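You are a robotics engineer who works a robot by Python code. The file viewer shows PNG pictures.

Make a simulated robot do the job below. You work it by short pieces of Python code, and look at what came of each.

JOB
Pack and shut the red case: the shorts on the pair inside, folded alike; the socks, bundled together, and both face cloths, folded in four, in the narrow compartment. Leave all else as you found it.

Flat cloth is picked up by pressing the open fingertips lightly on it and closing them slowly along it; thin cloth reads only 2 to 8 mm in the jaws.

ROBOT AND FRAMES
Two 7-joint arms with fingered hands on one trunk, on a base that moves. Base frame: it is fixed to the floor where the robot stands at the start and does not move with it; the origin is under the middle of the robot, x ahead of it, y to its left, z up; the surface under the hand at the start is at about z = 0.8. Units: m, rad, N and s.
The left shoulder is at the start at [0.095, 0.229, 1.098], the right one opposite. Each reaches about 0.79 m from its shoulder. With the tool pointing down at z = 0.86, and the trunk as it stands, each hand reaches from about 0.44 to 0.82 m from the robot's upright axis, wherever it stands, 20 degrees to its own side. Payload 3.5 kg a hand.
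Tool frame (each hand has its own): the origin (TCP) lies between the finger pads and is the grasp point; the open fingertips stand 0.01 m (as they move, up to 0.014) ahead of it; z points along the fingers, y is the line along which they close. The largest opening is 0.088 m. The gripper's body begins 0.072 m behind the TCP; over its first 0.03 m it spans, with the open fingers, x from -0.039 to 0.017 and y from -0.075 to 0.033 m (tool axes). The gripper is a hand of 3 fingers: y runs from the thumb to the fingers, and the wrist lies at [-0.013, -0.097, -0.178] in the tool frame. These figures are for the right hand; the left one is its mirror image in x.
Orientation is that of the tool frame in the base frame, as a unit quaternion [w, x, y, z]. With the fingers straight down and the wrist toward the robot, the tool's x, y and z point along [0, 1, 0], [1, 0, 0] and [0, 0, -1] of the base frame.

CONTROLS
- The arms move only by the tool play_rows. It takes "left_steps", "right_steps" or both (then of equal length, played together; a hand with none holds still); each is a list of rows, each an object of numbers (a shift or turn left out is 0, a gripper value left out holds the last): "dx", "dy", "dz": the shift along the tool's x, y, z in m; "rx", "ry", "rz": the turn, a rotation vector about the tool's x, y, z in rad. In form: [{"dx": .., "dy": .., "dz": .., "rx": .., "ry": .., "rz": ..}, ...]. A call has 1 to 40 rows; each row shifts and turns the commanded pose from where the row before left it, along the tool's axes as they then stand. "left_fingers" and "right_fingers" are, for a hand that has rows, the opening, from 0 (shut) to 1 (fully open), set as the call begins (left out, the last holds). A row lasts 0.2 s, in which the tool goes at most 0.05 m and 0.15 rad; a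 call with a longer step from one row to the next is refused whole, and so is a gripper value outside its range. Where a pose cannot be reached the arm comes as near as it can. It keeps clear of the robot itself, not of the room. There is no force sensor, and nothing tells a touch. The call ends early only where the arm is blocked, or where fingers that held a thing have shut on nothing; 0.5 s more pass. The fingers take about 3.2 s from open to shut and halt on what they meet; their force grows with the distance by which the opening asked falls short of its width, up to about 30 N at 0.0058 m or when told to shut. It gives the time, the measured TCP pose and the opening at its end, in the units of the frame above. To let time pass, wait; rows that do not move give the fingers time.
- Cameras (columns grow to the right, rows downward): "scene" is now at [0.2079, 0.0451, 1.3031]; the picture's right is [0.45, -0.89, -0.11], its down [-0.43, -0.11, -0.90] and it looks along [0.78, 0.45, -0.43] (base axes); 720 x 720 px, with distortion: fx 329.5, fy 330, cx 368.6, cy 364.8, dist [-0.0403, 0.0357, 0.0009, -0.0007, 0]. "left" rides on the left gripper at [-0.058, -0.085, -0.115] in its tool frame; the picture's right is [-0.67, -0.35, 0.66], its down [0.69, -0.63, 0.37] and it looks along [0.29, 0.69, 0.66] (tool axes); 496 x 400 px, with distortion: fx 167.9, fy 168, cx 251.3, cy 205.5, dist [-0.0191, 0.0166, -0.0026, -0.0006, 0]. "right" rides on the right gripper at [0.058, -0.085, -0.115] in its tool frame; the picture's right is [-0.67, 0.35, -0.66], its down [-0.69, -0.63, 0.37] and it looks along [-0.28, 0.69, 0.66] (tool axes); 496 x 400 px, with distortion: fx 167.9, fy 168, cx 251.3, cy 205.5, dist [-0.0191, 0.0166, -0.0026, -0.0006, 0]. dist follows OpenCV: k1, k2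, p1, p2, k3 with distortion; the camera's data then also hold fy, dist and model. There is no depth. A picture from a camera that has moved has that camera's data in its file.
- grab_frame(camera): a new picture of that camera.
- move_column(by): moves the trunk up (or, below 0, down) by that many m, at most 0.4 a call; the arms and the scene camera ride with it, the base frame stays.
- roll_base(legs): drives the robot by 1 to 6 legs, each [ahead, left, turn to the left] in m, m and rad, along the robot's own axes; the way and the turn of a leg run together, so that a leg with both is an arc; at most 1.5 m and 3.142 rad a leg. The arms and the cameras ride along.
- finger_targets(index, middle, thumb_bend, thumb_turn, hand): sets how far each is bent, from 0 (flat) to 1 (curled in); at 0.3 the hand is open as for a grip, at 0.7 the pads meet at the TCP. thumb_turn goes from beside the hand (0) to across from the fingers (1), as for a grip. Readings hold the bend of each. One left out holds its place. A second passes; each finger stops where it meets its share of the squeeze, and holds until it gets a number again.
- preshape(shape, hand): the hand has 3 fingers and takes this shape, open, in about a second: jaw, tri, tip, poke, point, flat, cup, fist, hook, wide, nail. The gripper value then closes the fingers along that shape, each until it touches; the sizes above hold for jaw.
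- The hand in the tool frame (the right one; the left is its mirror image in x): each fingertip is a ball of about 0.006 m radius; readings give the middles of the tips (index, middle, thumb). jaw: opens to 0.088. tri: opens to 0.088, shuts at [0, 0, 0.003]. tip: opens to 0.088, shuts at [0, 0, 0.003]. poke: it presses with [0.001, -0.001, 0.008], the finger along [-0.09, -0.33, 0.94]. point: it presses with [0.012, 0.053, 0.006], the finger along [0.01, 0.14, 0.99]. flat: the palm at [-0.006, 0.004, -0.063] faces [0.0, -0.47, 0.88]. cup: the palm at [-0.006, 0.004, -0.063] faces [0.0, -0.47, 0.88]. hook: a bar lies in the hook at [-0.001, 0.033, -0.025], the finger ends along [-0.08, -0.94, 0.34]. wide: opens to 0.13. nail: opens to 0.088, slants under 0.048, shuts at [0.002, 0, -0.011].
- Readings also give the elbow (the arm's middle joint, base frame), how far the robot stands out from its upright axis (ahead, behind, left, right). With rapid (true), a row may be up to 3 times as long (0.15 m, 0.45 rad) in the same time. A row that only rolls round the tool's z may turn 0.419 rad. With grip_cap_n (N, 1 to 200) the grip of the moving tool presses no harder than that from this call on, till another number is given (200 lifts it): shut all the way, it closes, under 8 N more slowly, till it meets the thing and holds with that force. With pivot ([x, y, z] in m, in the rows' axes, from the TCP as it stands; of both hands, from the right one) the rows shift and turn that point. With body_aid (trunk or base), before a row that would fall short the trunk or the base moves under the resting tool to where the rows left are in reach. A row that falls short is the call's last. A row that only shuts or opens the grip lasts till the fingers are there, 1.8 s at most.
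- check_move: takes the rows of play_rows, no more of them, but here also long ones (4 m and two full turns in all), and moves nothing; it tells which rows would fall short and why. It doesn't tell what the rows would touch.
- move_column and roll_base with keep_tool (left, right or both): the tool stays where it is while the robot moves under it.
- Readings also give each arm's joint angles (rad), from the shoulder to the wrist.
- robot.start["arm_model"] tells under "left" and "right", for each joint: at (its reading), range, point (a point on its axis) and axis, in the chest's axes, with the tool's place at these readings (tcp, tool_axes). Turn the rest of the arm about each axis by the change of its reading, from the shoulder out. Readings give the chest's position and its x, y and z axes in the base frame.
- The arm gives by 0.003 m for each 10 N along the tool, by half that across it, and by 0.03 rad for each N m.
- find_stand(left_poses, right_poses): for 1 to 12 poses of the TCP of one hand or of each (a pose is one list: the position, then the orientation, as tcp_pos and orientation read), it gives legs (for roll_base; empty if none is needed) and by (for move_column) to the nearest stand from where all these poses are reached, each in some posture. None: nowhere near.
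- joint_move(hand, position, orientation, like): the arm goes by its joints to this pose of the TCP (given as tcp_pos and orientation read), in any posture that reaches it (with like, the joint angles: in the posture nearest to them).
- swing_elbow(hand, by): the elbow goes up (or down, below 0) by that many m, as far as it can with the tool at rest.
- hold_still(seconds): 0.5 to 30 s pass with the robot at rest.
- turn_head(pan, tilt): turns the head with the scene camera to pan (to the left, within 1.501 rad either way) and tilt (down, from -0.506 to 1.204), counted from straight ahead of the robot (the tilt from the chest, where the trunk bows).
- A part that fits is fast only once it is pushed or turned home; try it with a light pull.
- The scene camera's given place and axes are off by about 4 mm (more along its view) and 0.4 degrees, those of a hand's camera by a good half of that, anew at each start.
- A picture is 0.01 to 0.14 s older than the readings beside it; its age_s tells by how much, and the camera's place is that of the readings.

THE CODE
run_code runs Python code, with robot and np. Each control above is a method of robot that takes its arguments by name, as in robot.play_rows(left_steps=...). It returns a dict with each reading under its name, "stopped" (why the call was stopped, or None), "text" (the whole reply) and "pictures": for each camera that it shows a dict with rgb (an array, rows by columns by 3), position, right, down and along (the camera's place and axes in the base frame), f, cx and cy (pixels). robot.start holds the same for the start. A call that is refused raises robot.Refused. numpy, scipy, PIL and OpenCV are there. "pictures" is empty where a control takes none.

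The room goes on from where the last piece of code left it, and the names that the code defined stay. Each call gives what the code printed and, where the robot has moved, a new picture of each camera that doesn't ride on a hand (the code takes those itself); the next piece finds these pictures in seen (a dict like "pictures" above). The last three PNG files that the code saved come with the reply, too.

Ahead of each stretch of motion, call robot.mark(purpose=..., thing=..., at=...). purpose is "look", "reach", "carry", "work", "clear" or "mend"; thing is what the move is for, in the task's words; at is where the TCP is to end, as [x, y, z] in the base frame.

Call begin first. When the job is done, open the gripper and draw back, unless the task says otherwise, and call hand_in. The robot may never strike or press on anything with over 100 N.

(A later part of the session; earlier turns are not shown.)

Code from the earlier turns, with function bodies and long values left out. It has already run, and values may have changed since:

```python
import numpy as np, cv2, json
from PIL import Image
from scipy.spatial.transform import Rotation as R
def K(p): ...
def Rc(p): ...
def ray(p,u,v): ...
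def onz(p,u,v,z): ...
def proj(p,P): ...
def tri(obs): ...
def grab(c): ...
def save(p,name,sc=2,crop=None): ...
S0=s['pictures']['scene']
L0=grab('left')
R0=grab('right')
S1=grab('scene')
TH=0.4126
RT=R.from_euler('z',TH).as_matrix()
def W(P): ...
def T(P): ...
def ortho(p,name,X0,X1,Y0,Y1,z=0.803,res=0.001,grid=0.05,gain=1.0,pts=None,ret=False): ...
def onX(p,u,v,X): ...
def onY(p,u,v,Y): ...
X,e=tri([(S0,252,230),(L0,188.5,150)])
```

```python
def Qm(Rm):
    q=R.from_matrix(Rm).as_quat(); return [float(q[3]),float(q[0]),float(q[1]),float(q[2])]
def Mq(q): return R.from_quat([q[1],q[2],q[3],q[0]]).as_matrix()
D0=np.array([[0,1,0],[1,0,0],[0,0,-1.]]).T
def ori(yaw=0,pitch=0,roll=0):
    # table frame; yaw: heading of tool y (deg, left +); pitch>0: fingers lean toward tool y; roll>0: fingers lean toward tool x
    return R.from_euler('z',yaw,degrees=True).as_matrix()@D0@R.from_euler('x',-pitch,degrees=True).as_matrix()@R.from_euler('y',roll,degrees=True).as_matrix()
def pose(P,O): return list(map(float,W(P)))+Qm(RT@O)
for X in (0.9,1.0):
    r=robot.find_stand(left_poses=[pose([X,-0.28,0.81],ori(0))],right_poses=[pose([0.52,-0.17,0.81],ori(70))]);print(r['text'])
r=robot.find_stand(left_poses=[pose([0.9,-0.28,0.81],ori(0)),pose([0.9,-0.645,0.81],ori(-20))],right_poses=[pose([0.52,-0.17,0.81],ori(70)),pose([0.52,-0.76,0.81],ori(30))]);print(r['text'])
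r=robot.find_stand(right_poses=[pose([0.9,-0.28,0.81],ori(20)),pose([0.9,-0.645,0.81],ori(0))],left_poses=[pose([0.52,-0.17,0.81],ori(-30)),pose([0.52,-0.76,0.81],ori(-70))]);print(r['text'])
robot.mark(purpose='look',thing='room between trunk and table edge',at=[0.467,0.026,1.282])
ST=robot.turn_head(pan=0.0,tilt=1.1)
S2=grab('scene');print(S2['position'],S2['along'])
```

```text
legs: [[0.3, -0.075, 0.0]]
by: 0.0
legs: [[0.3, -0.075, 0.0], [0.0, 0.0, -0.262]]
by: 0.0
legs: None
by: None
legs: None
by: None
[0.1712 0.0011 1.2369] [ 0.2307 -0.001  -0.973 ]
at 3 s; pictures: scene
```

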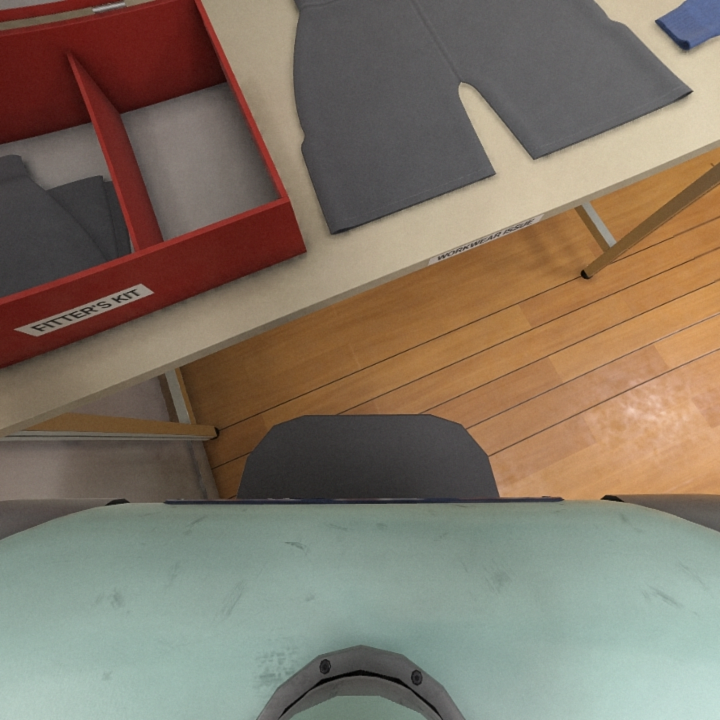

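```python
save(S1,'a.png',5,(300,660,480,720))
save(R0,'b.png',6,(0,310,130,400))
print(S1['position'])
for z in (0.3,0.5,0.6,0.7,0.8,0.9,1.0):
    a=onz(S2,425,414,z);b=onz(S2,465,426,z);c=onz(S2,303,414,z)
    print(z,a,b,c,proj(S1,[a,b,c]).round().tolist(),proj(R0,[a,b,c]).round().tolist())
print(tri([(S1,492,452),(S2,585,275)]),T(tri([(S1,492,452),(S2,585,275)])[0]),T(onz(S2,215,433,0.01)))
```

```text
[ 0.206  -0.0262  1.278 ]
0.3 [ 0.2506 -0.1594  0.3   ] [ 0.2169 -0.271   0.3   ] [0.2507 0.1856 0.3   ] [[389.0, 678.0], [441.0, 678.0], [214.0, 761.0]] [[107.0, 361.0], [123.0, 383.0], [10.0, 324.0]]
0.5 [ 0.2336 -0.1251  0.5   ] [ 0.2071 -0.2129  0.5   ] [0.2337 0.1462 0.5   ] [[386.0, 686.0], [439.0, 686.0], [210.0, 773.0]] [[96.0, 380.0], [113.0, 402.0], [-7.0, 348.0]]
0.6 [ 0.2252 -0.108   0.6   ] [ 0.2022 -0.1839  0.6   ] [0.2252 0.1265 0.6   ] [[385.0, 692.0], [438.0, 692.0], [207.0, 781.0]] [[88.0, 395.0], [104.0, 418.0], [-21.0, 366.0]]
0.7 [ 0.2167 -0.0909  0.7   ] [ 0.1974 -0.1548  0.7   ] [0.2167 0.1068 0.7   ] [[382.0, 700.0], [436.0, 701.0], [203.0, 793.0]] [[75.0, 417.0], [92.0, 441.0], [-43.0, 395.0]]
0.8 [ 0.2082 -0.0737  0.8   ] [ 0.1925 -0.1258  0.8   ] [0.2083 0.0871 0.8   ] [[379.0, 712.0], [432.0, 713.0], [196.0, 811.0]] [[53.0, 454.0], [70.0, 479.0], [-84.0, 444.0]]
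0.9 [ 0.1998 -0.0566  0.9   ] [ 0.1876 -0.0967  0.9   ] [0.1998 0.0674 0.9   ] [[373.0, 733.0], [427.0, 733.0], [185.0, 843.0]] [[7.0, 529.0], [25.0, 559.0], [-176.0, 552.0]]
1.0 [ 0.1913 -0.0395  1.    ] [ 0.1827 -0.0677  1.    ] [0.1913 0.0477 1.    ] [[363.0, 772.0], [418.0, 773.0], [162.0, 908.0]] [[-144.0, 770.0], [-123.0, 817.0], [-515.0, 937.0]]
(array([ 0.8751, -0.949 , -0.0492]), [0.0067, 0.0067]) [ 0.4211 -1.2203 -0.0492] [0.4142 0.4339 0.01  ]
at 3 s; pictures: a.png, b.png
```

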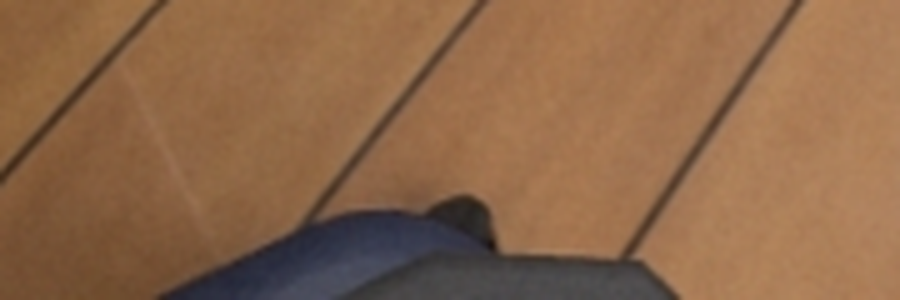

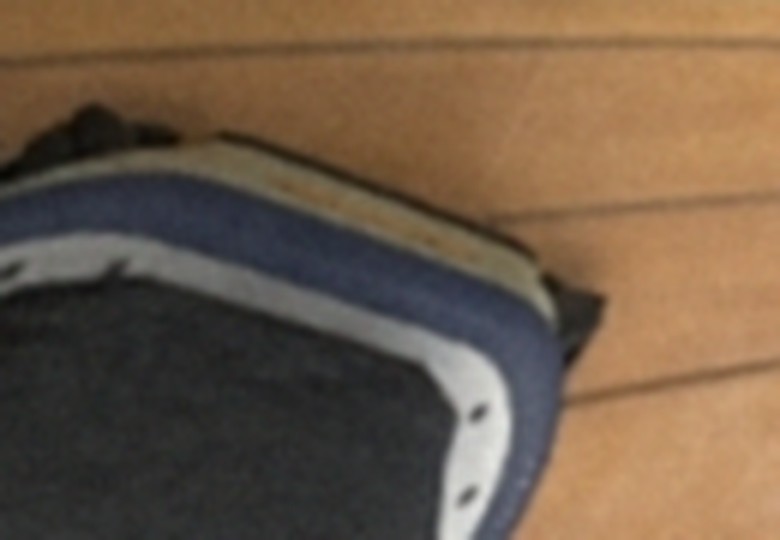

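```python
AM=robot.start['arm_model']
from scipy.optimize import least_squares
def rot(a,t):
    Kx=np.array([[0,-a[2],a[1]],[a[2],0,-a[0]],[-a[1],a[0],0]]);return np.eye(3)+np.sin(t)*Kx+(1-np.cos(t))*Kx@Kx
AMn={h:dict(at=np.array(m['at']),pt=np.array(m['point']),ax=np.array([np.array(a)/np.linalg.norm(a) for a in m['axis']]),tcp=np.array(m['tcp']),Rt=R.from_matrix(np.array(m['tool_axes']).T).as_matrix(),rg=np.array(m['range'])) for h,m in AM.items()}
def fk(h,q):
    m=AMn[h];Rr=np.eye(3);t=np.zeros(3);pts=[];axs=[]
    for i in range(7):
        pts.append(Rr@m['pt'][i]+t);axs.append(Rr@m['ax'][i])
        Ri=rot(m['ax'][i],q[i]-m['at'][i]);t=Rr@(m['pt'][i]-Ri@m['pt'][i])+t;Rr=Rr@Ri
    return Rr@m['tcp']+t,Rr@m['Rt'],np.array(pts),np.array(axs)
def ik(h,P,O,q0,it=60):
    m=AMn[h];q=np.array(q0,float)
    for k in range(it):
        p,Rm,pts,axs=fk(h,q)
        e=np.r_[P-p,0.3*R.from_matrix(O@Rm.T).as_rotvec()]
        if np.linalg.norm(e)<2e-4:break
        J=np.vstack([np.cross(axs,p-pts).T,0.3*axs.T])
        dq=J.T@np.linalg.solve(J@J.T+1e-3*np.eye(6),e)
        lim=((q>=m['rg'][:,1]-1e-6)&(dq>0))|((q<=m['rg'][:,0]+1e-6)&(dq<0))
        if lim.any():
            J[:,lim]=0;dq=J.T@np.linalg.solve(J@J.T+1e-3*np.eye(6),e)
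        dq*=min(1,0.3/max(1e-9,np.abs(dq).max()))
        q=np.clip(q+dq,m['rg'][:,0],m['rg'][:,1])
    return q,np.linalg.norm(e),pts
for h in AMn:
    m=AMn[h];print(h,np.linalg.norm(m['pt'][3]-m['pt'][1]),np.linalg.norm(m['pt'][5]-m['pt'][3]))
    q=m['at'].copy();q[3]=0.035
    p,Rm,pts,ax=fk(h,q);print(np.linalg.norm(pts[5]-pts[1]),Rm.T@(pts[5]-p),Rm.T@(pts[6]-p),Rm.T@ax[6])
def baseT(st=None):
    st=st or ST
    x,y,a=st['robot x, y, heading'];p=T([x,y,0]);return p[0],p[1],a-TH
print(baseT())
def virt(P,O,stand,st=None):
    # pose (table frame) as it would lie to the robot at 'stand', put into the base frame about the present stand
    st=st or ST
    x,y,a=st['robot x, y, heading']
    Rs=R.from_euler('z',stand[2]).as_matrix();Rn=R.from_euler('z',a).as_matrix()
    return Rn@Rs.T@(np.array(P)-[stand[0],stand[1],0])+[x,y,0],Rn@Rs.T@O
def reach_margin(h,P,O,stand):
    p,o=virt(P,O,stand);sh=np.array([0.095,0.229 if h=='left' else -0.229,1.098])
    w=p+o@np.array([0.013 if h=='left' else -0.013,-0.097,-0.178]);return np.linalg.norm(w-sh)
for phi in (0,-10,-20,-30):
  for Yr in (-0.3,-0.4,-0.5,-0.6,-0.7):
    sd=(0.13 if phi==0 else 0.115,Yr,np.radians(phi))
    print(phi,Yr,np.round([reach_margin('left',[0.89,-0.28,0.81],ori(0),sd),reach_margin('left',[0.89,-0.64,0.82],ori(-20,15),sd),reach_margin('right',[0.5,-0.17,0.81],ori(60),sd),reach_margin('right',[0.5,-0.75,0.82],ori(45),sd)],3))
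```

```text
left 0.3024795199678815 0.28727516425893834
0.5878388277557469 [ 0.0127 -0.0969 -0.1778] [ 0.0127 -0.0638 -0.134 ] [-0.     -0.6018 -0.7986]
right 0.3025461287142838 0.2873118340757999
0.587943421441192 [-0.0126 -0.0969 -0.1778] [-0.0126 -0.0638 -0.1339] [-0.      0.6019  0.7986]
(np.float64(0.0012766435332733817), np.float64(-0.0013229441745407312), -0.4176)
0 -0.3 [0.614 0.755 0.375 0.383]
0 -0.4 [0.589 0.691 0.451 0.311]
0 -0.5 [0.581 0.637 0.536 0.258]
0 -0.6 [0.59  0.595 0.625 0.238]
0 -0.7 [0.616 0.567 0.717 0.258]
-10 -0.3 [0.586 0.725 0.421 0.408]
-10 -0.4 [0.564 0.661 0.493 0.345]
-10 -0.5 [0.559 0.608 0.574 0.303]
-10 -0.6 [0.571 0.567 0.66  0.29 ]
-10 -0.7 [0.601 0.541 0.749 0.311]
-20 -0.3 [0.546 0.683 0.455 0.434]
-20 -0.4 [0.527 0.619 0.524 0.377]
-20 -0.5 [0.527 0.566 0.601 0.34 ]
-20 -0.6 [0.545 0.527 0.685 0.331]
-20 -0.7 [0.58  0.504 0.772 0.351]
-30 -0.3 [0.51  0.641 0.487 0.467]
-30 -0.4 [0.496 0.578 0.551 0.414]
-30 -0.5 [0.502 0.526 0.625 0.381]
-30 -0.6 [0.527 0.49  0.705 0.372]
-30 -0.7 [0.569 0.473 0.79  0.389]
at 3 s; pictures: none, as the robot has not moved
```

```python
from scipy.spatial.transform import Slerp
from scipy.interpolate import CubicSpline, PchipInterpolator
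def meas(h,st=None):
    st=st or ST
    return T(st[h+'_tcp_pos']),RT.T@Mq(st[h+'_orientation'])
def rows_of(seq):
    out=[]
    for (p0,o0),(p1,o1) in zip(seq[:-1],seq[1:]):
        d=o0.T@(np.array(p1)-p0);r=R.from_matrix(o0.T@o1).as_rotvec()
        out.append(dict(dx=float(d[0]),dy=float(d[1]),dz=float(d[2]),rx=float(r[0]),ry=float(r[1]),rz=float(r[2])))
    return out
def vcheck(stand,left=None,right=None,show=True):
    kw={}
    for h,wp in (('left',left),('right',right)):
        if wp is None: continue
        seq=[(np.array(ST[h+'_tcp_pos']),Mq(ST[h+'_orientation']))]+[virt(P,O,stand) for P,O in wp]
        kw[h+'_steps']=rows_of(seq)
    r=robot.check_move(**kw)
    if show: print(r['text'])
    return r
sd=(0.105,-0.42,np.radians(-30))
Lw=[([0.80,-0.2,1.05],ori(-60,0,10)),([0.9,-0.29,0.87],ori(-80,0,20)),([0.9,-0.29,0.813],ori(-80,0,20)),([0.9,-0.34,0.89],ori(-80,0,25)),([0.9,-0.46,0.94],ori(-80,0,30)),([0.9,-0.56,0.89],ori(-80,0,35)),([0.9,-0.62,0.83],ori(-80,0,40))]
Rw=[([0.5,-0.35,0.98],ori(50)),([0.5,-0.18,0.86],ori(90)),([0.5,-0.18,0.813],ori(90)),([0.5,-0.27,0.92],ori(90)),([0.5,-0.46,1.0],ori(90)),([0.5,-0.64,0.92],ori(90,15)),([0.5,-0.73,0.83],ori(90,25))]
r=vcheck(sd,Lw,Rw);print(r.keys())
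r=vcheck(sd,Lw,None)
r=vcheck(sd,None,Rw)
```

```text
right hand would fall short: row 2, 3, 4, 5, 6, 7 (row 2: joint 7 at its end (1 is at the shoulder); short by 0.144 m and 0.489 rad; another posture of the arm reaches the last pose; with body_aid the robot looks for a place from which the rows are in reach)
left fingertips at the last pose, as now bent (base frame): [[0.82, 0.18, 0.827], [0.83, 0.186, 0.835], [0.759, 0.258, 0.831]]
right fingertips at the last pose, as now bent (base frame): [[0.472, -0.038, 0.85], [0.483, -0.03, 0.85], [0.521, -0.113, 0.81]]
dict_keys(['stopped', 'text', 'right hand would fall short', 'left fingertips at the last pose, as now bent (base frame)', 'right fingertips at the last pose, as now bent (base frame)', 'pictures'])
every row is in reach
left fingertips at the last pose, as now bent (base frame): [[0.82, 0.18, 0.827], [0.83, 0.186, 0.835], [0.759, 0.258, 0.831]]
right hand would fall short: row 2, 3, 4, 5, 6, 7 (row 2: the arm would meet the robot's body; short by 0.166 m and 0.559 rad; another posture of the arm reaches the last pose; with body_aid the robot looks for a place from which the rows are in reach)
right fingertips at the last pose, as now bent (base frame): [[0.472, -0.038, 0.85], [0.483, -0.03, 0.85], [0.521, -0.113, 0.81]]
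at 3 s; pictures: scene
```

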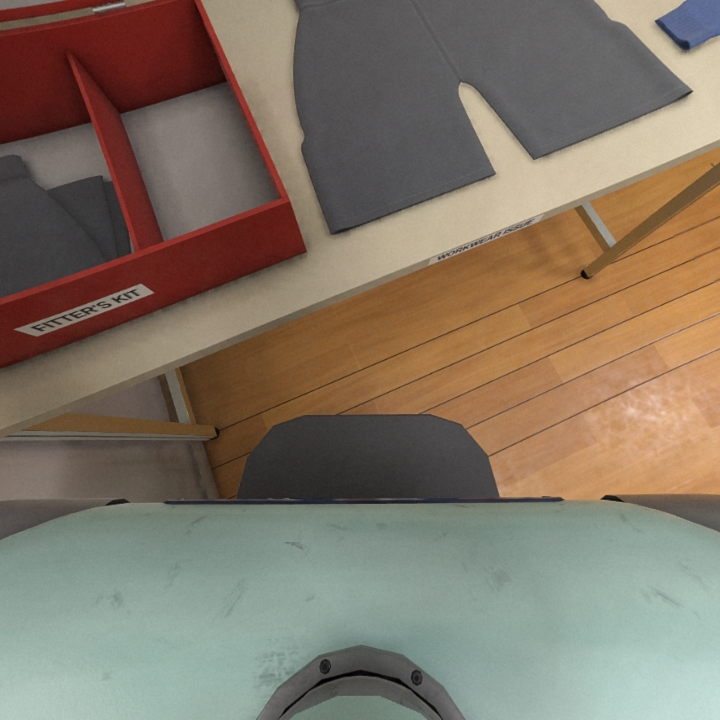

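```python
def chest(st=None):
    st=st or ST
    return np.array(st['chest position']),R.from_matrix(np.array(st['chest axes']).T).as_matrix()
def sols(h,P,O,stand,n=40,seed=0):
    c,Rch=chest();p,o=virt(P,O,stand);pc=Rch.T@(p-c);oc=Rch.T@o
    rg=AMn[h]['rg'];rs=np.random.RandomState(seed);out=[]
    for i in range(n):
        q,e,pts=ik(h,pc,oc,rs.uniform(rg[:,0],rg[:,1]),80)
        if e<1e-3: out.append((q,Rch@pts[3]+c))
    return out
def showsols(h,P,O,stand,n=40):
    so=sols(h,P,O,stand,n)
    so.sort(key=lambda a:(a[0][5]>0,a[1][2]))
    for q,e in so:
        if e[2]>0.95: print(q.round(2),e.round(2))
sd0=(0.12,-0.4,0.0)
print('right front');showsols('right',[0.7,-0.55,0.82],ori(0),sd0,25)
print('left front');showsols('left',[0.7,-0.25,0.82],ori(0),sd0,25)
print('right yaw90');showsols('right',[0.5,-0.18,0.82],ori(90),(0.11,-0.33,np.radians(-20)),25)
```

```text
right front
[ 2.34  0.69 -2.57  1.85  0.98 -0.56  2.32] [ 0.36 -0.27  1.24]
[ 1.27  0.96 -1.06  1.87 -2.86  1.57 -2.38] [ 0.34 -0.41  1.  ]
[ 1.27  0.96 -1.06  1.87 -2.86  1.57 -2.38] [ 0.34 -0.41  1.01]
[ 1.27  0.96 -1.06  1.87 -2.86  1.57 -2.38] [ 0.34 -0.41  1.01]
[ 1.27  0.96 -1.06  1.87 -2.86  1.57 -2.38] [ 0.34 -0.41  1.01]
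[ 1.27  0.97 -1.07  1.87 -2.86  1.56 -2.38] [ 0.34 -0.41  1.01]
[ 2.31  0.73 -2.51  1.85 -2.43  0.6  -1.19] [ 0.36 -0.28  1.23]
left front
[ 2.34  0.67 -2.57  1.84  0.99 -0.55  2.32] [0.36 0.27 1.24]
[ 1.28  0.95 -1.07  1.85 -2.86  1.57 -2.39] [0.34 0.41 1.  ]
[ 1.28  0.95 -1.07  1.85 -2.86  1.57 -2.39] [0.34 0.41 1.  ]
[ 1.28  0.95 -1.07  1.85 -2.86  1.57 -2.39] [0.34 0.41 1.  ]
[ 1.28  0.95 -1.07  1.85 -2.86  1.57 -2.39] [0.34 0.41 1.  ]
[ 1.29  0.95 -1.08  1.86 -2.86  1.56 -2.38] [0.34 0.41 1.01]
[ 2.32  0.71 -2.52  1.84 -2.42  0.59 -1.19] [0.37 0.28 1.23]
right yaw90
[ 2.56 -0.23 -2.23  1.31 -2.19 -0.52 -1.56] [ 0.28 -0.01  1.19]
[ 2.01 -0.01 -1.66  1.32 -1.29  0.66  2.58] [ 0.37 -0.08  1.1 ]
at 3 s; pictures: none, as the robot has not moved
```

```python
def wrap(a): return (a+np.pi)%(2*np.pi)-np.pi
def sub2(a,b,v,w):
    # angles (ta,tb) with rot(a,ta)@rot(b,tb)@v=w
    ab=a@b;den=ab*ab-1
    al=(ab*(b@v)-a@w)/den;be=(ab*(a@w)-b@v)/den
    n=np.cross(a,b);g2=(v@v-al*al-be*be-2*al*be*ab)/(n@n)
    if g2<0: return []
    return [(ang(a,al*a+be*b+g*n,w),ang(b,v,al*a+be*b+g*n)) for g in (np.sqrt(g2),-np.sqrt(g2))]
def ang(a,u,v):
    u=u-a*(a@u);v=v-a*(a@v);return np.arctan2(a@np.cross(u,v),u@v)
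def fam(h,P,O,stand,q3s=np.arange(-2.5,1.6,0.25),st=None):
    c,Rch=chest(st);p,o=virt(P,O,stand,st);pc=Rch.T@(p-c);oc=Rch.T@o;m=AMn[h]
    wo=m['Rt'].T@(m['pt'][5]-m['tcp']);w=pc+oc@wo;out=[]
    for q3 in q3s:
        q=np.array([1.2,0.5,q3,1.2,0,0,0.])
        for k in range(40):
            _,_,pts,axs=fk(h,q);e=w-pts[5]
            if np.linalg.norm(e)<2e-4:break
            J=np.cross(axs[[0,1,3]],pts[5]-pts[[0,1,3]]).T
            dq=np.linalg.solve(J.T@J+1e-4*np.eye(3),J.T@e);dq*=min(1,0.4/np.abs(dq).max());q[[0,1,3]]+=dq
            q[[0,1,3]]=np.clip(q[[0,1,3]],m['rg'][[0,1,3],0],m['rg'][[0,1,3],1])
        if np.linalg.norm(e)>1e-3: continue
        R4=np.eye(3)
        for i in range(4): R4=R4@rot(m['ax'][i],q[i]-m['at'][i])
        Rw=R4.T@oc@m['Rt'].T
        for t5,t6 in sub2(m['ax'][4],m['ax'][5],m['ax'][6],Rw@m['ax'][6]):
            R7=(rot(m['ax'][4],t5)@rot(m['ax'][5],t6)).T@Rw
            u=np.cross(m['ax'][6],[0,1,0.]);t7=ang(m['ax'][6],u,R7@u)
            qq=q.copy();qq[4:]=wrap(m['at'][4:]+[t5,t6,t7])
            out.append((qq,Rch@pts[3]+c,min((qq-m['rg'][:,0]).min(),(m['rg'][:,1]-qq).min())))
    return out
def showfam(h,P,O,stand):
    f=fam(h,P,O,stand,np.arange(-2.5,0.1,0.4));f.sort(key=lambda a:(a[0][5]>0,a[0][2]))
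    for q,e,mg in f: print('  ',q.round(2),e.round(2),round(mg,2))
for nm,a in dict(front=('right',[0.7,-0.55,0.82],ori(0),sd0),yaw45=('right',[0.65,-0.45,0.82],ori(45),sd0),yaw90=('right',[0.6,-0.4,0.82],ori(90),sd0),yaw_45=('right',[0.65,-0.7,0.82],ori(-45),sd0),
   g1=('right',[0.5,-0.18,0.82],ori(90),(0.11,-0.33,np.radians(-20))),g1end=('right',[0.5,-0.73,0.83],ori(90,25),(0.11,-0.5,np.radians(-20))),
   l1=('left',[0.9,-0.29,0.82],ori(-80,0,20),(0.105,-0.33,np.radians(-25)))).items():
    print(nm);showfam(*a)
```

```text
front
   [ 2.3   0.74 -2.5   1.85  1.03 -0.62  2.24] [ 0.36 -0.29  1.23] 0.07
   [ 2.04  0.96 -2.1   1.87  1.16 -0.93  1.99] [ 0.36 -0.36  1.17] 0.47
   [ 1.75  1.04 -1.7   1.87  1.2  -1.19  1.86] [ 0.36 -0.4   1.11] 0.64
   [ 1.44  1.02 -1.3   1.87  1.21 -1.42  1.75] [ 0.35 -0.41  1.05] 0.64
   [ 1.16  0.9  -0.9   1.86  1.19 -1.67  1.63] [ 0.33 -0.41  0.97] 0.65
   [ 0.92  0.62 -0.5   1.85  1.08 -1.95  1.44] [ 0.31 -0.36  0.89] 0.66
   [ 0.79  0.18 -0.1   1.84  0.79 -2.13  1.07] [ 0.27 -0.26  0.82] 0.58
   [ 2.3   0.74 -2.5   1.85 -2.43  0.62 -1.21] [ 0.36 -0.29  1.23] 0.07
   [ 2.04  0.96 -2.1   1.87 -2.47  0.93 -1.64] [ 0.36 -0.36  1.17] 0.39
   [ 1.75  1.04 -1.7   1.87 -2.59  1.19 -1.93] [ 0.36 -0.4   1.11] 0.27
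   [ 1.44  1.02 -1.3   1.87 -2.74  1.42 -2.2 ] [ 0.35 -0.41  1.05] 0.12
   [ 1.16  0.9  -0.9   1.86 -2.96  1.67 -2.52] [ 0.33 -0.41  0.97] -0.1
   [ 0.92  0.62 -0.5   1.85  2.96  1.95 -2.97] [ 0.31 -0.36  0.89] -0.09
   [ 0.79  0.18 -0.1   1.84  2.46  2.13  2.74] [ 0.27 -0.26  0.82] 0.26
yaw45
   [ 2.34  0.63 -2.5   1.87  0.05 -0.2   2.46] [ 0.37 -0.25  1.24] 0.07
   [ 2.07  0.87 -2.1   1.88  1.1  -0.44  1.26] [ 0.37 -0.33  1.18] 0.47
   [ 1.77  0.96 -1.7   1.89  1.27 -0.74  1.03] [ 0.37 -0.37  1.11] 0.62
   [ 1.46  0.94 -1.3   1.89  1.32 -1.03  0.92] [ 0.36 -0.39  1.04] 0.62
   [ 1.16  0.8  -0.9   1.88  1.34 -1.35  0.83] [ 0.34 -0.38  0.96] 0.63
   [ 0.92  0.5  -0.5   1.87  1.3  -1.75  0.71] [ 0.31 -0.33  0.87] 0.65
   [ 0.78  0.03 -0.1   1.86  1.12 -2.16  0.48] [ 0.26 -0.21  0.82] 0.43
   [ 2.34  0.63 -2.5   1.87  3.09  0.2  -0.78] [ 0.37 -0.25  1.24] -0.23
   [ 2.07  0.87 -2.1   1.88 -2.27  0.44 -2.1 ] [ 0.37 -0.33  1.18] 0.47
   [ 1.77  0.96 -1.7   1.89 -2.26  0.74 -2.49] [ 0.37 -0.37  1.11] 0.51
   [ 1.46  0.94 -1.3   1.89 -2.37  1.03 -2.77] [ 0.36 -0.39  1.04] 0.23
   [ 1.16  0.8  -0.9   1.88 -2.57  1.35 -3.08] [ 0.34 -0.38  0.96] -0.08
   [ 0.92  0.5  -0.5   1.87 -2.93  1.75  2.77] [ 0.31 -0.33  0.87] -0.07
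   [ 0.78  0.03 -0.1   1.86  2.76  2.16  2.12] [ 0.26 -0.21  0.82] 0.1
yaw90
   [ 2.34  0.51 -2.5   1.73 -2.26 -0.45 -1.95] [ 0.37 -0.22  1.23] 0.07
   [ 2.09  0.75 -2.1   1.75  2.73 -0.39 -0.91] [ 0.39 -0.3   1.18] 0.14
   [ 1.79  0.84 -1.7   1.75  2.15 -0.66 -0.38] [ 0.39 -0.34  1.11] 0.71
   [ 1.5   0.82 -1.3   1.75  1.95 -0.99 -0.17] [ 0.38 -0.36  1.04] 0.76
   [ 1.21  0.68 -0.9   1.74  1.83 -1.38 -0.04] [ 0.36 -0.35  0.95] 0.77
   [ 0.98  0.39 -0.5   1.73  1.75 -1.88  0.06] [ 0.32 -0.29  0.87] 0.78
   [ 0.86 -0.04 -0.1   1.72  1.7  -2.5   0.16] [ 0.28 -0.19  0.83] 0.37
   [ 2.34  0.51 -2.5   1.73  0.65  0.45  0.96] [ 0.37 -0.22  1.23] 0.07
   [ 2.09  0.75 -2.1   1.75 -0.61  0.39  2.03] [ 0.39 -0.3   1.18] 0.47
   [ 1.79  0.84 -1.7   1.75 -1.33  0.66  2.43] [ 0.39 -0.34  1.11] 0.57
   [ 1.5   0.82 -1.3   1.75 -1.72  0.99  2.45] [ 0.38 -0.36  1.04] 0.55
   [ 1.21  0.68 -0.9   1.74 -2.09  1.38  2.32] [ 0.36 -0.35  0.95] 0.69
   [ 0.98  0.39 -0.5   1.73 -2.59  1.88  2.  ] [ 0.32 -0.29  0.87] 0.28
   [ 0.86 -0.04 -0.1   1.72  2.88  2.5   1.34] [ 0.28 -0.19  0.83] -0.02
yaw_45
   [ 2.26  1.05 -2.5   2.01  1.38 -1.14  2.66] [ 0.33 -0.38  1.22] 0.07
   [ 1.99  1.24 -2.1   2.02  1.41 -1.44  2.6 ] [ 0.32 -0.43  1.17] 0.4
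   [ 1.68  1.3  -1.7   2.03  1.42 -1.66  2.56] [ 0.3  -0.46  1.12] 0.44
   [ 1.36  1.29 -1.3   2.03  1.44 -1.87  2.53] [ 0.29 -0.47  1.07] 0.47
   [ 1.06  1.19 -0.9   2.02  1.44 -2.1   2.49] [ 0.28 -0.47  1.01] 0.49
   [ 0.81  0.95 -0.5   2.01  1.4  -2.41  2.42] [ 0.26 -0.45  0.93] 0.45
   [ 0.66  0.49 -0.1   2.    1.1  -2.67  2.09] [ 0.25 -0.35  0.83] 0.19
   [ 2.26  1.05 -2.5   2.01 -2.38  1.14 -1.1 ] [ 0.33 -0.38  1.22] 0.07
   [ 1.99  1.24 -2.1   2.02 -2.56  1.44 -1.37] [ 0.32 -0.43  1.17] 0.3
   [ 1.68  1.3  -1.7   2.03 -2.72  1.66 -1.58] [ 0.3  -0.46  1.12] 0.14
   [ 1.36  1.29 -1.3   2.03 -2.89  1.87 -1.8 ] [ 0.29 -0.47  1.07] -0.03
   [ 1.06  1.19 -0.9   2.02  3.14  2.1  -2.09] [ 0.28 -0.47  1.01] -0.28
   [ 0.81  0.95 -0.5   2.01  2.7   2.42 -2.57] [ 0.26 -0.45  0.93] 0.17
   [ 0.66  0.49 -0.1   2.    2.    2.67  2.99] [ 0.25 -0.35  0.83] 0.01
g1
   [ 2.43 -0.15 -2.1   1.31 -2.69 -0.43 -1.26] [ 0.31 -0.03  1.18] 0.17
   [ 2.05 -0.02 -1.7   1.32  2.26 -0.61 -0.28] [ 0.36 -0.08  1.11] 0.39
   [ 1.67 -0.04 -1.3   1.32  1.8  -1.08  0.  ] [ 0.37 -0.1   1.01] 0.36
   [ 1.29 -0.23 -0.9   1.31  1.51 -1.6   0.04] [ 0.31 -0.09  0.92] 0.17
   [ 2.43 -0.15 -2.1   1.31  0.23  0.43  1.66] [ 0.31 -0.03  1.18] 0.25
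   [ 2.05 -0.02 -1.7   1.32 -1.19  0.61  2.55] [ 0.36 -0.08  1.11] 0.39
   [ 1.67 -0.04 -1.3   1.32 -1.93  1.08  2.56] [ 0.37 -0.1   1.01] 0.36
   [ 1.29 -0.23 -0.9   1.31 -2.58  1.6   2.24] [ 0.31 -0.09  0.92] 0.17
g1end
   [ 2.11  0.85 -2.5   1.69 -2.25 -1.11 -2.17] [ 0.37 -0.33  1.18] 0.07
   [ 1.88  1.03 -2.1   1.7  -2.74 -0.98 -1.87] [ 0.36 -0.39  1.13] 0.13
   [ 1.6   1.11 -1.7   1.71 -3.12 -1.   -1.55] [ 0.34 -0.42  1.08] -0.26
   [ 1.32  1.09 -1.3   1.71  2.86 -1.1  -1.25] [ 0.32 -0.44  1.03] -0.0
   [ 1.06  0.98 -0.9   1.7   2.63 -1.31 -0.97] [ 0.31 -0.43  0.97] 0.24
   [ 0.85  0.75 -0.5   1.69  2.44 -1.65 -0.67] [ 0.29 -0.4   0.89] 0.42
   [ 0.74  0.38 -0.1   1.68  2.39 -2.23 -0.29] [ 0.27 -0.32  0.83] 0.47
   [ 2.11  0.85 -2.5   1.69  0.29  1.11  0.37] [ 0.37 -0.33  1.18] 0.07
   [ 1.88  1.03 -2.1   1.7  -0.12  0.98  0.75] [ 0.36 -0.39  1.13] 0.47
   [ 1.6   1.11 -1.7   1.71 -0.51  1.    1.06] [ 0.34 -0.42  1.08] 0.8
   [ 1.32  1.09 -1.3   1.71 -0.87  1.1   1.29] [ 0.32 -0.44  1.03] 0.81
   [ 1.06  0.98 -0.9   1.7  -1.25  1.31  1.44] [ 0.31 -0.43  0.97] 0.81
   [ 0.85  0.75 -0.5   1.69 -1.69  1.65  1.48] [ 0.29 -0.4   0.89] 0.83
   [ 0.74  0.38 -0.1   1.68 -2.34  2.23  1.26] [ 0.27 -0.32  0.83] 0.53
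l1
   [ 1.91  0.96 -2.5   0.95 -2.64 -0.62 -1.71] [0.36 0.38 1.13] 0.07
   [ 1.77  1.07 -2.1   0.95  3.06 -0.61 -1.39] [0.35 0.41 1.11] -0.2
   [ 1.59  1.11 -1.7   0.96  2.6  -0.69 -1.12] [0.34 0.42 1.08] 0.26
   [ 1.41  1.1  -1.3   0.96  2.27 -0.83 -0.94] [0.33 0.43 1.05] 0.6
   [ 1.24  1.04 -0.9   0.95  1.99 -1.   -0.82] [0.33 0.43 1.02] 0.87
   [ 1.12  0.91 -0.5   0.94  1.74 -1.2  -0.76] [0.32 0.42 0.98] 0.91
   [ 1.06  0.74 -0.1   0.94  1.48 -1.43 -0.75] [0.33 0.39 0.95] 0.9
   [ 1.91  0.96 -2.5   0.95  0.18  0.62  1.11] [0.36 0.38 1.13] 0.07
   [ 1.77  1.07 -2.1   0.95 -0.4   0.61  1.44] [0.35 0.41 1.11] 0.47
   [ 1.59  1.11 -1.7   0.96 -0.89  0.69  1.66] [0.34 0.42 1.08] 0.87
   [ 1.41  1.1  -1.3   0.96 -1.31  0.83  1.77] [0.33 0.43 1.05] 0.92
   [ 1.24  1.04 -0.9   0.95 -1.68  1.    1.79] [0.33 0.43 1.02] 0.92
   [ 1.12  0.91 -0.5   0.94 -2.06  1.2   1.72] [0.32 0.42 0.98] 0.8
   [ 1.06  0.74 -0.1   0.94 -2.48  1.43  1.58] [0.33 0.39 0.95] 0.39
at 3 s; pictures: none, as the robot has not moved
```

```python
import time
def vpose(P,O,stand):
    p,o=virt(P,O,stand);return list(map(float,p))+Qm(o)
def vok(h,P,O,stand):
    r=robot.find_stand(**{h+'_poses':[vpose(P,O,stand)]})
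    return r['legs']==[] and abs(r['by'])<1e-6
t=time.time()
for phi in (-10,-20,-30):
  for Yr in (-0.25,-0.32,-0.39,-0.46):
    sd=(0.115,Yr,np.radians(phi))
    a=[('left',[0.875,-0.28,0.813],ori(-80,0,20)),('right',[0.53,-0.18,0.813],ori(90)),('left',[0.875,-0.62,0.83],ori(-80,0,35))]
    print(phi,Yr,np.round([reach_margin(*x,sd) for x in a],3),[vok(*x,sd) if reach_margin(*x,sd)<0.6 else '-' for x in a],round(time.time()-t))
```

```text
-10 -0.25 [0.596 0.444 0.733] [False, False, '-'] 1
-10 -0.32 [0.582 0.482 0.687] [False, False, '-'] 2
-10 -0.39 [0.576 0.526 0.645] [False, False, '-'] 3
-10 -0.46 [0.579 0.576 0.609] [False, False, '-'] 5
-20 -0.25 [0.557 0.483 0.691] [False, False, '-'] 6
-20 -0.32 [0.545 0.519 0.644] [False, False, '-'] 7
-20 -0.39 [0.542 0.561 0.603] [False, False, '-'] 8
-20 -0.46 [0.548 0.608 0.567] [False, '-', False] 9
-30 -0.25 [0.522 0.52  0.648] [False, False, '-'] 10
-30 -0.32 [0.514 0.553 0.602] [False, False, '-'] 11
-30 -0.39 [0.515 0.592 0.562] [False, False, False] 13
-30 -0.46 [0.525 0.637 0.527] [False, '-', False] 15
at 3 s; pictures: scene
```

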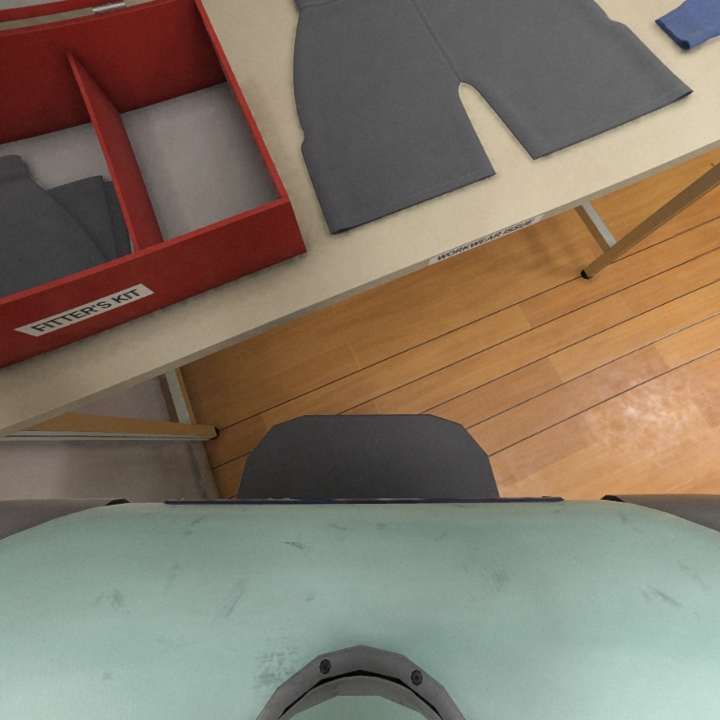

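```python
sd=(0.115,-0.32,np.radians(-20))
for x in [('left',[0.875,-0.28,0.813],ori(-80,0,20)),('right',[0.53,-0.18,0.813],ori(90)),('right',[0.65,-0.6,0.813],ori(0))]:
    r=robot.find_stand(**{x[0]+'_poses':[vpose(x[1],x[2],sd)]});print(r['text'],repr(r['legs']),repr(r['by']))
for phi,Yr in ((-10,-0.25),(-20,-0.25),(-20,-0.32),(-30,-0.2),(-30,-0.3),(-40,-0.15)):
    sd=(0.115,Yr,np.radians(phi))
    for yaw in (90,45):
        r=vcheck(sd,None,[([0.53,-0.18,0.813],ori(yaw))],False);print(phi,Yr,yaw,r['text'].split('\n')[0])
```

```text
legs: [[0.075, 0.0, 0.0]]
by: 0.0 [[0.075, 0.0, 0.0]] 0.0
legs: [[0.0, 0.075, 0.0]]
by: 0.0 [[0.0, 0.075, 0.0]] 0.0
legs: []
by: 0.0 [] 0.0
-10 -0.25 90 right hand would fall short: row 1 (row 1: joint 7 at its end (1 is at the shoulder); short by 0.077 m and 0.279 rad; another posture of the arm reaches the last pose; with body_aid the robot looks for a place from which the rows are in reach)
-10 -0.25 45 every row is in reach
-20 -0.25 90 right hand would fall short: row 1 (row 1: joint 7 at its end (1 is at the shoulder); short by 0.119 m and 0.454 rad; another posture of the arm reaches the last pose; with body_aid the robot looks for a place from which the rows are in reach)
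-20 -0.25 45 every row is in reach
-20 -0.32 90 right hand would fall short: row 1 (row 1: joint 7 at its end (1 is at the shoulder); short by 0.105 m and 0.384 rad; another posture of the arm reaches the last pose; with body_aid the robot looks for a place from which the rows are in reach)
-20 -0.32 45 every row is in reach
-30 -0.2 90 right hand would fall short: row 1 (row 1: joint 7 at its end (1 is at the shoulder); short by 0.162 m and 0.646 rad; another posture of the arm reaches the last pose; with body_aid the robot looks for a place from which the rows are in reach)
-30 -0.2 45 every row is in reach
-30 -0.3 90 right hand would fall short: row 1 (row 1: joint 7 at its end (1 is at the shoulder); short by 0.151 m and 0.559 rad; no clear posture reaches the last pose from here; it does with the base 0.071 m ahead and 0.071 to the left; it does with the tool turned by [0.227, 0.122, 0.0] rad about the base axes; with body_aid the robot looks for a place from which the rows are in reach)
-30 -0.3 45 right hand would fall short: row 1 (row 1: the arm would meet the robot's body; short by 0.012 m and 0.035 rad; another posture of the arm reaches the last pose; with body_aid the robot looks for a place from which the rows are in reach)
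-40 -0.15 90 right hand would fall short: row 1 (row 1: joint 7 at its end (1 is at the shoulder); short by 0.199 m and 0.873 rad; another posture of the arm reaches the last pose; with body_aid the robot looks for a place from which the rows are in reach)
-40 -0.15 45 every row is in reach
at 3 s; pictures: scene
```

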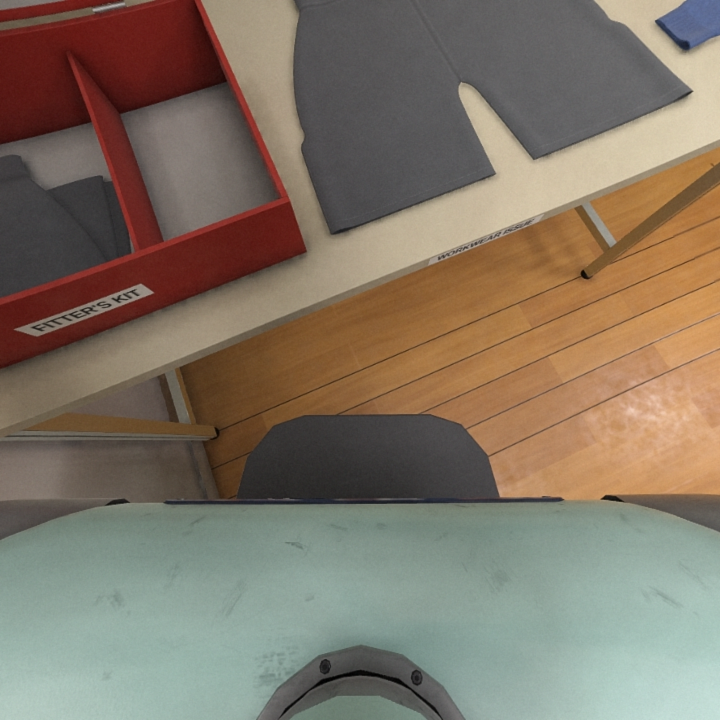

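```python
def upd(r,show=True):
    global ST
    ST=r
    if r.get('stopped'): print('STOPPED:',r['stopped'])
    if show: status()
    return r
def status():
    b=baseT();print('t',ST['clock'],'base',np.round([b[0],b[1],np.degrees(b[2])],3),'trunk',ST['trunk travel left (down, up)'])
    for h in('left','right'):
        print(h,meas(h)[0].round(4),'w',ST[h+'_gripper_width'],'elbow',T(ST[h+'_elbow']).round(2),'q',np.round(ST[h+'_joint angles'],2))
def leg(a,b):
    th=b[2]-a[2];d=R.from_euler('z',-a[2]).as_matrix()[:2,:2]@np.array([b[0]-a[0],b[1]-a[1]])
    if abs(th)>1e-4:
        V=np.array([[np.sin(th),-(1-np.cos(th))],[1-np.cos(th),np.sin(th)]])/th;d=np.linalg.solve(V,d)
    return [float(d[0]),float(d[1]),float(th)]
def goto(*stands,**kw):
    cur=baseT();legs=[]
    for X,Y,ph in stands:
        nx=(X,Y,np.radians(ph));legs.append(leg(cur,nx));cur=nx
    return upd(robot.roll_base(legs=legs,**kw))
def lookat(P):
    b=baseT();c,Rch=chest();d=np.array(P[:2])-b[:2]
    pan=wrap(np.arctan2(d[1],d[0])-b[2]);bow=np.arcsin(-Rch[2,0])
    tilt=np.arctan2(c[2]+0.21-P[2],np.hypot(*d)-0.19)-bow*np.cos(pan)
    return upd(robot.turn_head(pan=float(np.clip(pan,-1.5,1.5)),tilt=float(np.clip(tilt,-0.5,1.2))),False)
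def mark(purpose,thing,P): robot.mark(purpose=purpose,thing=thing,at=[round(float(x),3) for x in W(P)])
mark('reach','shorts',[0.53,-0.18,0.813])
goto((0.11,-0.31,-20))
lookat([0.68,-0.40,0.8])
S3=grab('scene');print(T(S3['position']))
ortho(S3,'o1.png',0.35,1.1,-0.95,0.05,z=0.805,res=0.0008,gain=1.3)
```

```text
t 5.5 base [  0.108  -0.307 -19.687] trunk [-0.154, 0.3]
left [0.5594 0.0268 1.3122] w 0.0877 elbow [ 0.41 -0.18  1.36] q [2.83 0.48 1.31 1.43 0.13 2.62 0.59]
right [ 0.5574 -0.4426  1.2814] w 0.0877 elbow [ 0.28 -0.61  1.35] q [ 2.78  0.69 -1.56  1.22 -1.89  2.   -2.69]
[ 0.3034 -0.3591  1.2646]
at 7 s; pictures: scene, o1.png
```

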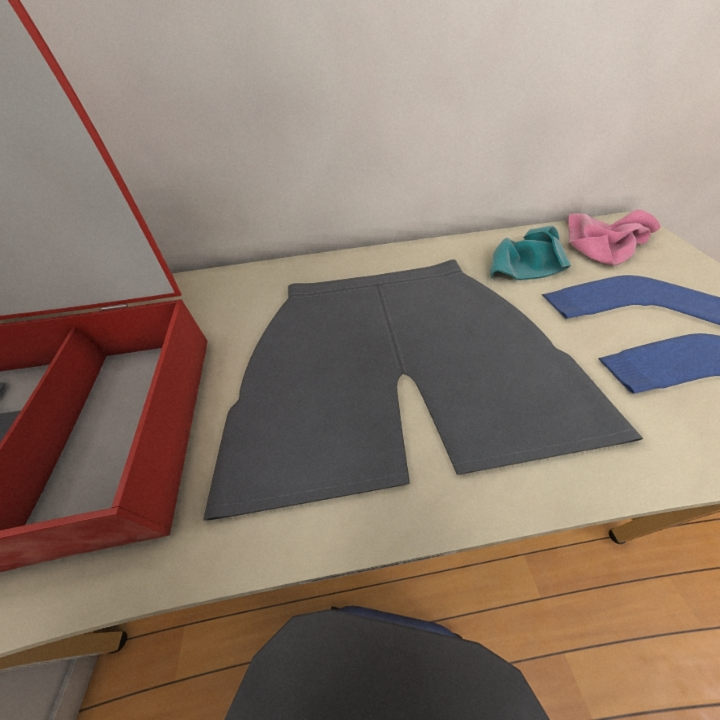

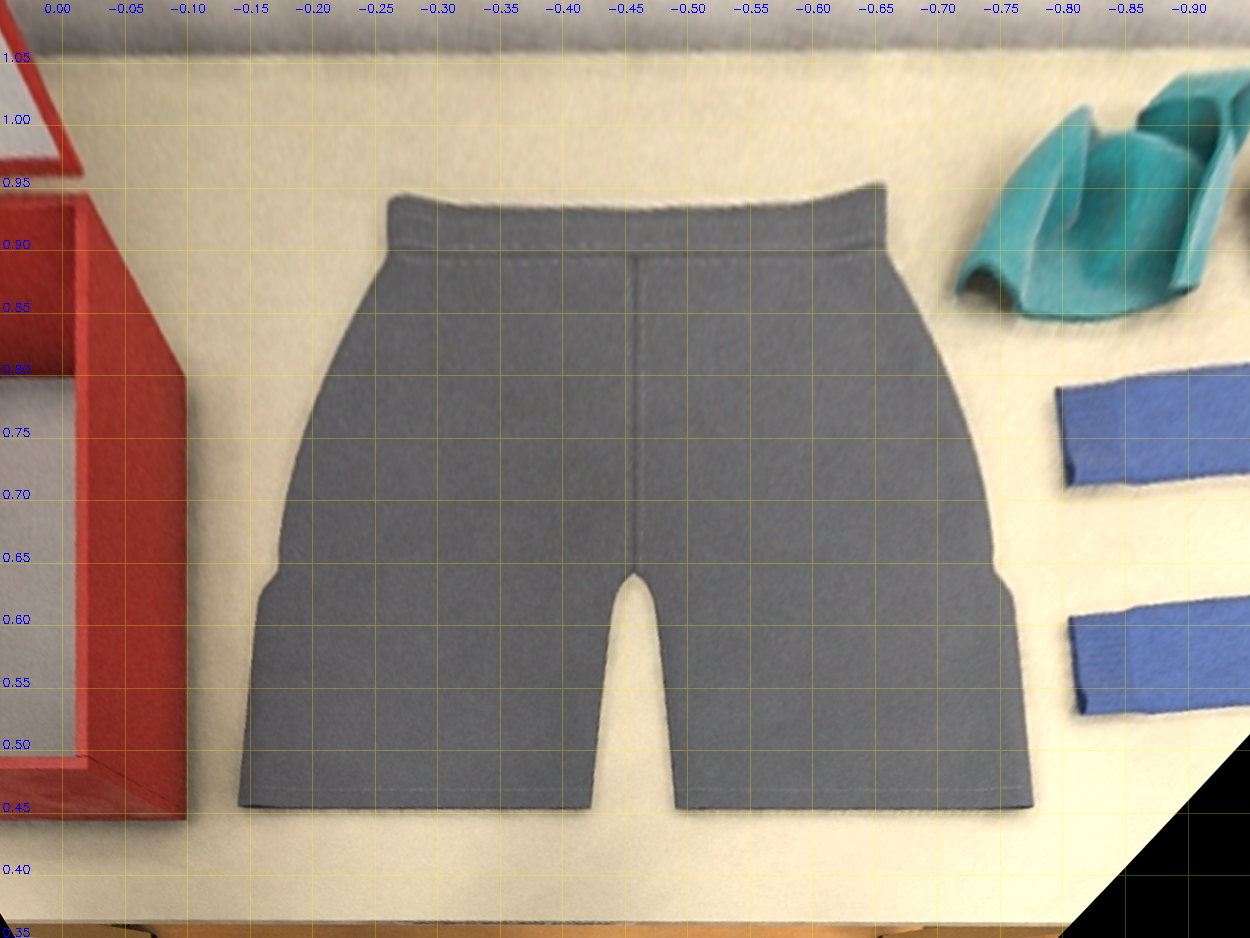

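```python
def pick_posture(h,P,O,q3=-1.5,neg=True,stand=None):
    f=[a for a in fam(h,P,O,stand or baseT(),[q3]) if (a[0][5]<0)==neg];return f[0][0] if f else None
HB=np.array([[0,0,0.01],[0,0.06,0],[0,-0.055,0],[0.058,-0.085,-0.115],[-0.039,0.033,-0.08],[0.017,-0.075,-0.08]])
def body_pts(h,q):
    c,Rch=chest();p,o,pts,_=fk(h,q);hb=HB*([1,1,1] if h=='right' else [-1,1,1])
    arm=np.array([pts[3]+(pts[5]-pts[3])*t for t in np.linspace(0,1,7)]+[pts[1]+(pts[3]-pts[1])*t for t in (0.3,0.6,0.8)]+[(pts[5]+p)/2])
    return T((p+hb@o.T)@Rch.T+c),T(arm@Rch.T+c)
def dbox(P,lo,hi): return np.linalg.norm(np.maximum(0,np.maximum(lo-P,P-hi)),axis=1)
LID=[True]
def clear(h,q):
    hp,ap=body_pts(h,q);out={}
    def lid(P):
        a=np.array([0.803,0,0.912]);u=np.array([0.062,0,0.352]);L=np.linalg.norm(u);u/=L;n=np.array([u[2],0,-u[0]])
        Q=np.stack([(P-a)@n,P[:,1],(P-a)@u],1);return dbox(Q,np.array([-0.002,-0.099,0]),np.array([0.012,0.465,L+0.025]))
    def walls(P):
        b=[([0.444,-0.099,0.8],[0.455,0.465,0.91]),([0.79,-0.099,0.8],[0.8,0.465,0.91]),([0.444,-0.099,0.8],[0.8,-0.089,0.91]),([0.444,0.455,0.8],[0.8,0.465,0.91]),([0.444,0.087,0.8],[0.8,0.097,0.886])]
        return np.min([dbox(P,np.array(l),np.array(u)) for l,u in b],0)
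    for nm,f in dict(lid=lid,case=walls,wall=lambda P:np.minimum(0.49-P[:,1],1.07-P[:,0])).items(): out[nm]=round(float(min(f(hp).min()-0.01,f(ap).min()-0.05)),3)
    out['tab']=round(float(ap[:,2].min()-0.85),3)
    return out
def simj(h,q1,q0=None):
    q0=np.array(ST[h+'_joint angles']) if q0 is None else q0
    for t in np.linspace(0,1,9):
        q=q0+(q1-q0)*t;hp,ap=body_pts(h,q);print(hp[0].round(2),'elb',ap[0].round(2),'wr',ap[6].round(2),clear(h,q))
PR=([0.53,-0.20,0.90],ori(85));PL=([0.82,-0.30,0.95],ori(-70,0,20))
qR=pick_posture('right',*PR,q3=-1.4);qL=pick_posture('left',*PL,q3=-1.5);print(qR,qL)
simj('right',qR);print();simj('left',qL)
for h,P,O in (('left',[0.875,-0.285,0.813],ori(-75,0,20)),('right',[0.53,-0.185,0.813],ori(90))):
    for q3 in (-2,-1.5,-1):
        q=pick_posture(h,P,O,q3);print(h,q.round(2),clear(h,q),body_pts(h,q)[1][0].round(2))
print(tri([(S0,463.5,626.5),(S1,214.5,518.5),(S2,306,251),(S3,170,534.5)]))
print(tri([(S0,499,617),(S1,243,493),(S2,331,234.5),(S3,204,519.5)]))
print(tri([(S1,488.5,341),(S2,692.5,92),(S3,642.5,438.5)]))
```

```text
[ 1.9583  0.1649 -1.4     1.4112  2.0936 -0.9553 -0.0039] [ 1.7962  1.2403 -1.5     1.503   1.8632 -0.8854 -0.053 ]
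[ 0.55 -0.44  1.27] elb [ 0.28 -0.61  1.35] wr [ 0.46 -0.42  1.46] {'lid': 0.432, 'case': 0.485, 'wall': 0.451, 'tab': 0.323}
[ 0.55 -0.34  1.22] elb [ 0.31 -0.61  1.33] wr [ 0.49 -0.4   1.41] {'lid': 0.341, 'case': 0.383, 'wall': 0.452, 'tab': 0.317}
[ 0.53 -0.24  1.22] elb [ 0.34 -0.6   1.31] wr [ 0.52 -0.39  1.36] {'lid': 0.292, 'case': 0.302, 'wall': 0.477, 'tab': 0.308}
[ 0.54 -0.17  1.25] elb [ 0.36 -0.6   1.28] wr [ 0.54 -0.37  1.31] {'lid': 0.276, 'case': 0.282, 'wall': 0.474, 'tab': 0.299}
[ 0.59 -0.15  1.26] elb [ 0.38 -0.59  1.25] wr [ 0.55 -0.36  1.26] {'lid': 0.25, 'case': 0.287, 'wall': 0.43, 'tab': 0.289}
[ 0.66 -0.16  1.22] elb [ 0.4  -0.59  1.22] wr [ 0.56 -0.34  1.21] {'lid': 0.19, 'case': 0.26, 'wall': 0.388, 'tab': 0.278}
[ 0.69 -0.18  1.11] elb [ 0.41 -0.58  1.18] wr [ 0.56 -0.33  1.16] {'lid': 0.15, 'case': 0.18, 'wall': 0.355, 'tab': 0.266}
[ 0.65 -0.19  0.98] elb [ 0.42 -0.57  1.14] wr [ 0.55 -0.31  1.12] {'lid': 0.172, 'case': 0.075, 'wall': 0.411, 'tab': 0.201}
[ 0.53 -0.2   0.89] elb [ 0.43 -0.56  1.11] wr [ 0.53 -0.3   1.08] {'lid': 0.238, 'case': 0.031, 'wall': 0.486, 'tab': 0.139}

[0.55 0.03 1.3 ] elb [ 0.41 -0.18  1.36] wr [0.47 0.07 1.49] {'lid': 0.247, 'case': 0.249, 'wall': 0.367, 'tab': 0.328}
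[0.47 0.15 1.33] elb [ 0.44 -0.16  1.35] wr [0.41 0.07 1.51] {'lid': 0.325, 'case': 0.239, 'wall': 0.329, 'tab': 0.322}
[0.36 0.2  1.42] elb [ 0.47 -0.14  1.33] wr [0.37 0.03 1.54] {'lid': 0.349, 'case': 0.229, 'wall': 0.264, 'tab': 0.315}
[0.26 0.13 1.56] elb [ 0.5  -0.13  1.3 ] wr [ 0.38 -0.05  1.55] {'lid': 0.319, 'case': 0.217, 'wall': 0.307, 'tab': 0.307}
[ 0.27 -0.07  1.67] elb [ 0.52 -0.11  1.28] wr [ 0.42 -0.14  1.55] {'lid': 0.29, 'case': 0.205, 'wall': 0.485, 'tab': 0.297}
[ 0.41 -0.3   1.67] elb [ 0.54 -0.09  1.25] wr [ 0.5  -0.23  1.5 ] {'lid': 0.266, 'case': 0.192, 'wall': 0.481, 'tab': 0.286}
[ 0.62 -0.46  1.51] elb [ 0.55 -0.07  1.21] wr [ 0.6  -0.28  1.4 ] {'lid': 0.244, 'case': 0.179, 'wall': 0.414, 'tab': 0.275}
[ 0.79 -0.46  1.22] elb [ 0.56 -0.04  1.18] wr [ 0.69 -0.28  1.27] {'lid': 0.184, 'case': 0.166, 'wall': 0.273, 'tab': 0.262}
[ 0.82 -0.3   0.94] elb [ 0.56 -0.01  1.14] wr [ 0.74 -0.23  1.12] {'lid': 0.105, 'case': 0.145, 'wall': 0.219, 'tab': 0.186}
left [ 1.78  0.99 -2.    1.09  2.61 -0.45 -1.  ] {'lid': 0.047, 'case': 0.076, 'wall': 0.168, 'tab': 0.049} [ 0.58 -0.07  1.11]
left [ 1.54  1.02 -1.5   1.09  2.09 -0.66 -0.67] {'lid': 0.043, 'case': 0.064, 'wall': 0.168, 'tab': 0.049} [ 0.58 -0.04  1.06]
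left [ 1.3   0.96 -1.    1.08  1.78 -0.91 -0.54] {'lid': 0.042, 'case': 0.041, 'wall': 0.167, 'tab': 0.049} [ 0.57 -0.04  1.01]
right [ 2.24 -0.05 -2.    1.25  3.09 -0.49 -0.95] {'lid': 0.229, 'case': 0.016, 'wall': 0.477, 'tab': 0.052} [ 0.41 -0.48  1.15]
right [ 1.82  0.03 -1.5   1.26  2.07 -0.87 -0.24] {'lid': 0.229, 'case': 0.016, 'wall': 0.477, 'tab': 0.052} [ 0.43 -0.54  1.05]
right [ 1.41 -0.11 -1.    1.25  1.66 -1.43 -0.07] {'lid': 0.229, 'case': 0.016, 'wall': 0.477, 'tab': 0.052} [ 0.4  -0.53  0.95]
(array([0.4484, 0.091 , 0.801 ]), [0.0018, 0.001, 0.0027, 0.0017])
(array([0.4742, 0.0526, 0.8064]), [0.003, 0.0019, 0.0042, 0.0006])
(array([ 0.7247, -0.5253,  0.8089]), [0.0016, 0.002, 0.0005])
at 7 s; pictures: none, as the robot has not moved
```

```python
def jmove(h,P,O,like=None):
    ps=pose(P,O);kw={} if like is None else dict(like=[float(x) for x in like])
    r=upd(robot.joint_move(hand=h,position=ps[:3],orientation=ps[3:],**kw));CMD[h]=(np.array(P,float),O);return r
CMD={h:meas(h) for h in('left','right')}
PR=([0.53,-0.27,0.98],ori(65))
qR=pick_posture('right',*PR,q3=-1.4);print(qR)
mark('reach','shorts',[0.53,-0.18,0.813])
try: jmove('right',*PR,like=qR)
except robot.Refused as e: print('refused',e)
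```

```text
[ 2.1171  0.4709 -1.4     1.7161  1.9854 -0.9532  0.5142]
t 11.6 base [  0.107  -0.307 -19.572] trunk [-0.154, 0.3]
left [0.5584 0.0286 1.3121] w 0.0877 elbow [ 0.41 -0.18  1.36] q [2.83 0.48 1.31 1.43 0.13 2.62 0.59]
right [ 0.5303 -0.2695  0.9802] w 0.0878 elbow [ 0.4  -0.63  1.18] q [ 2.11  0.47 -1.38  1.73  1.98 -0.98  0.54]
at 12 s; pictures: scene
```

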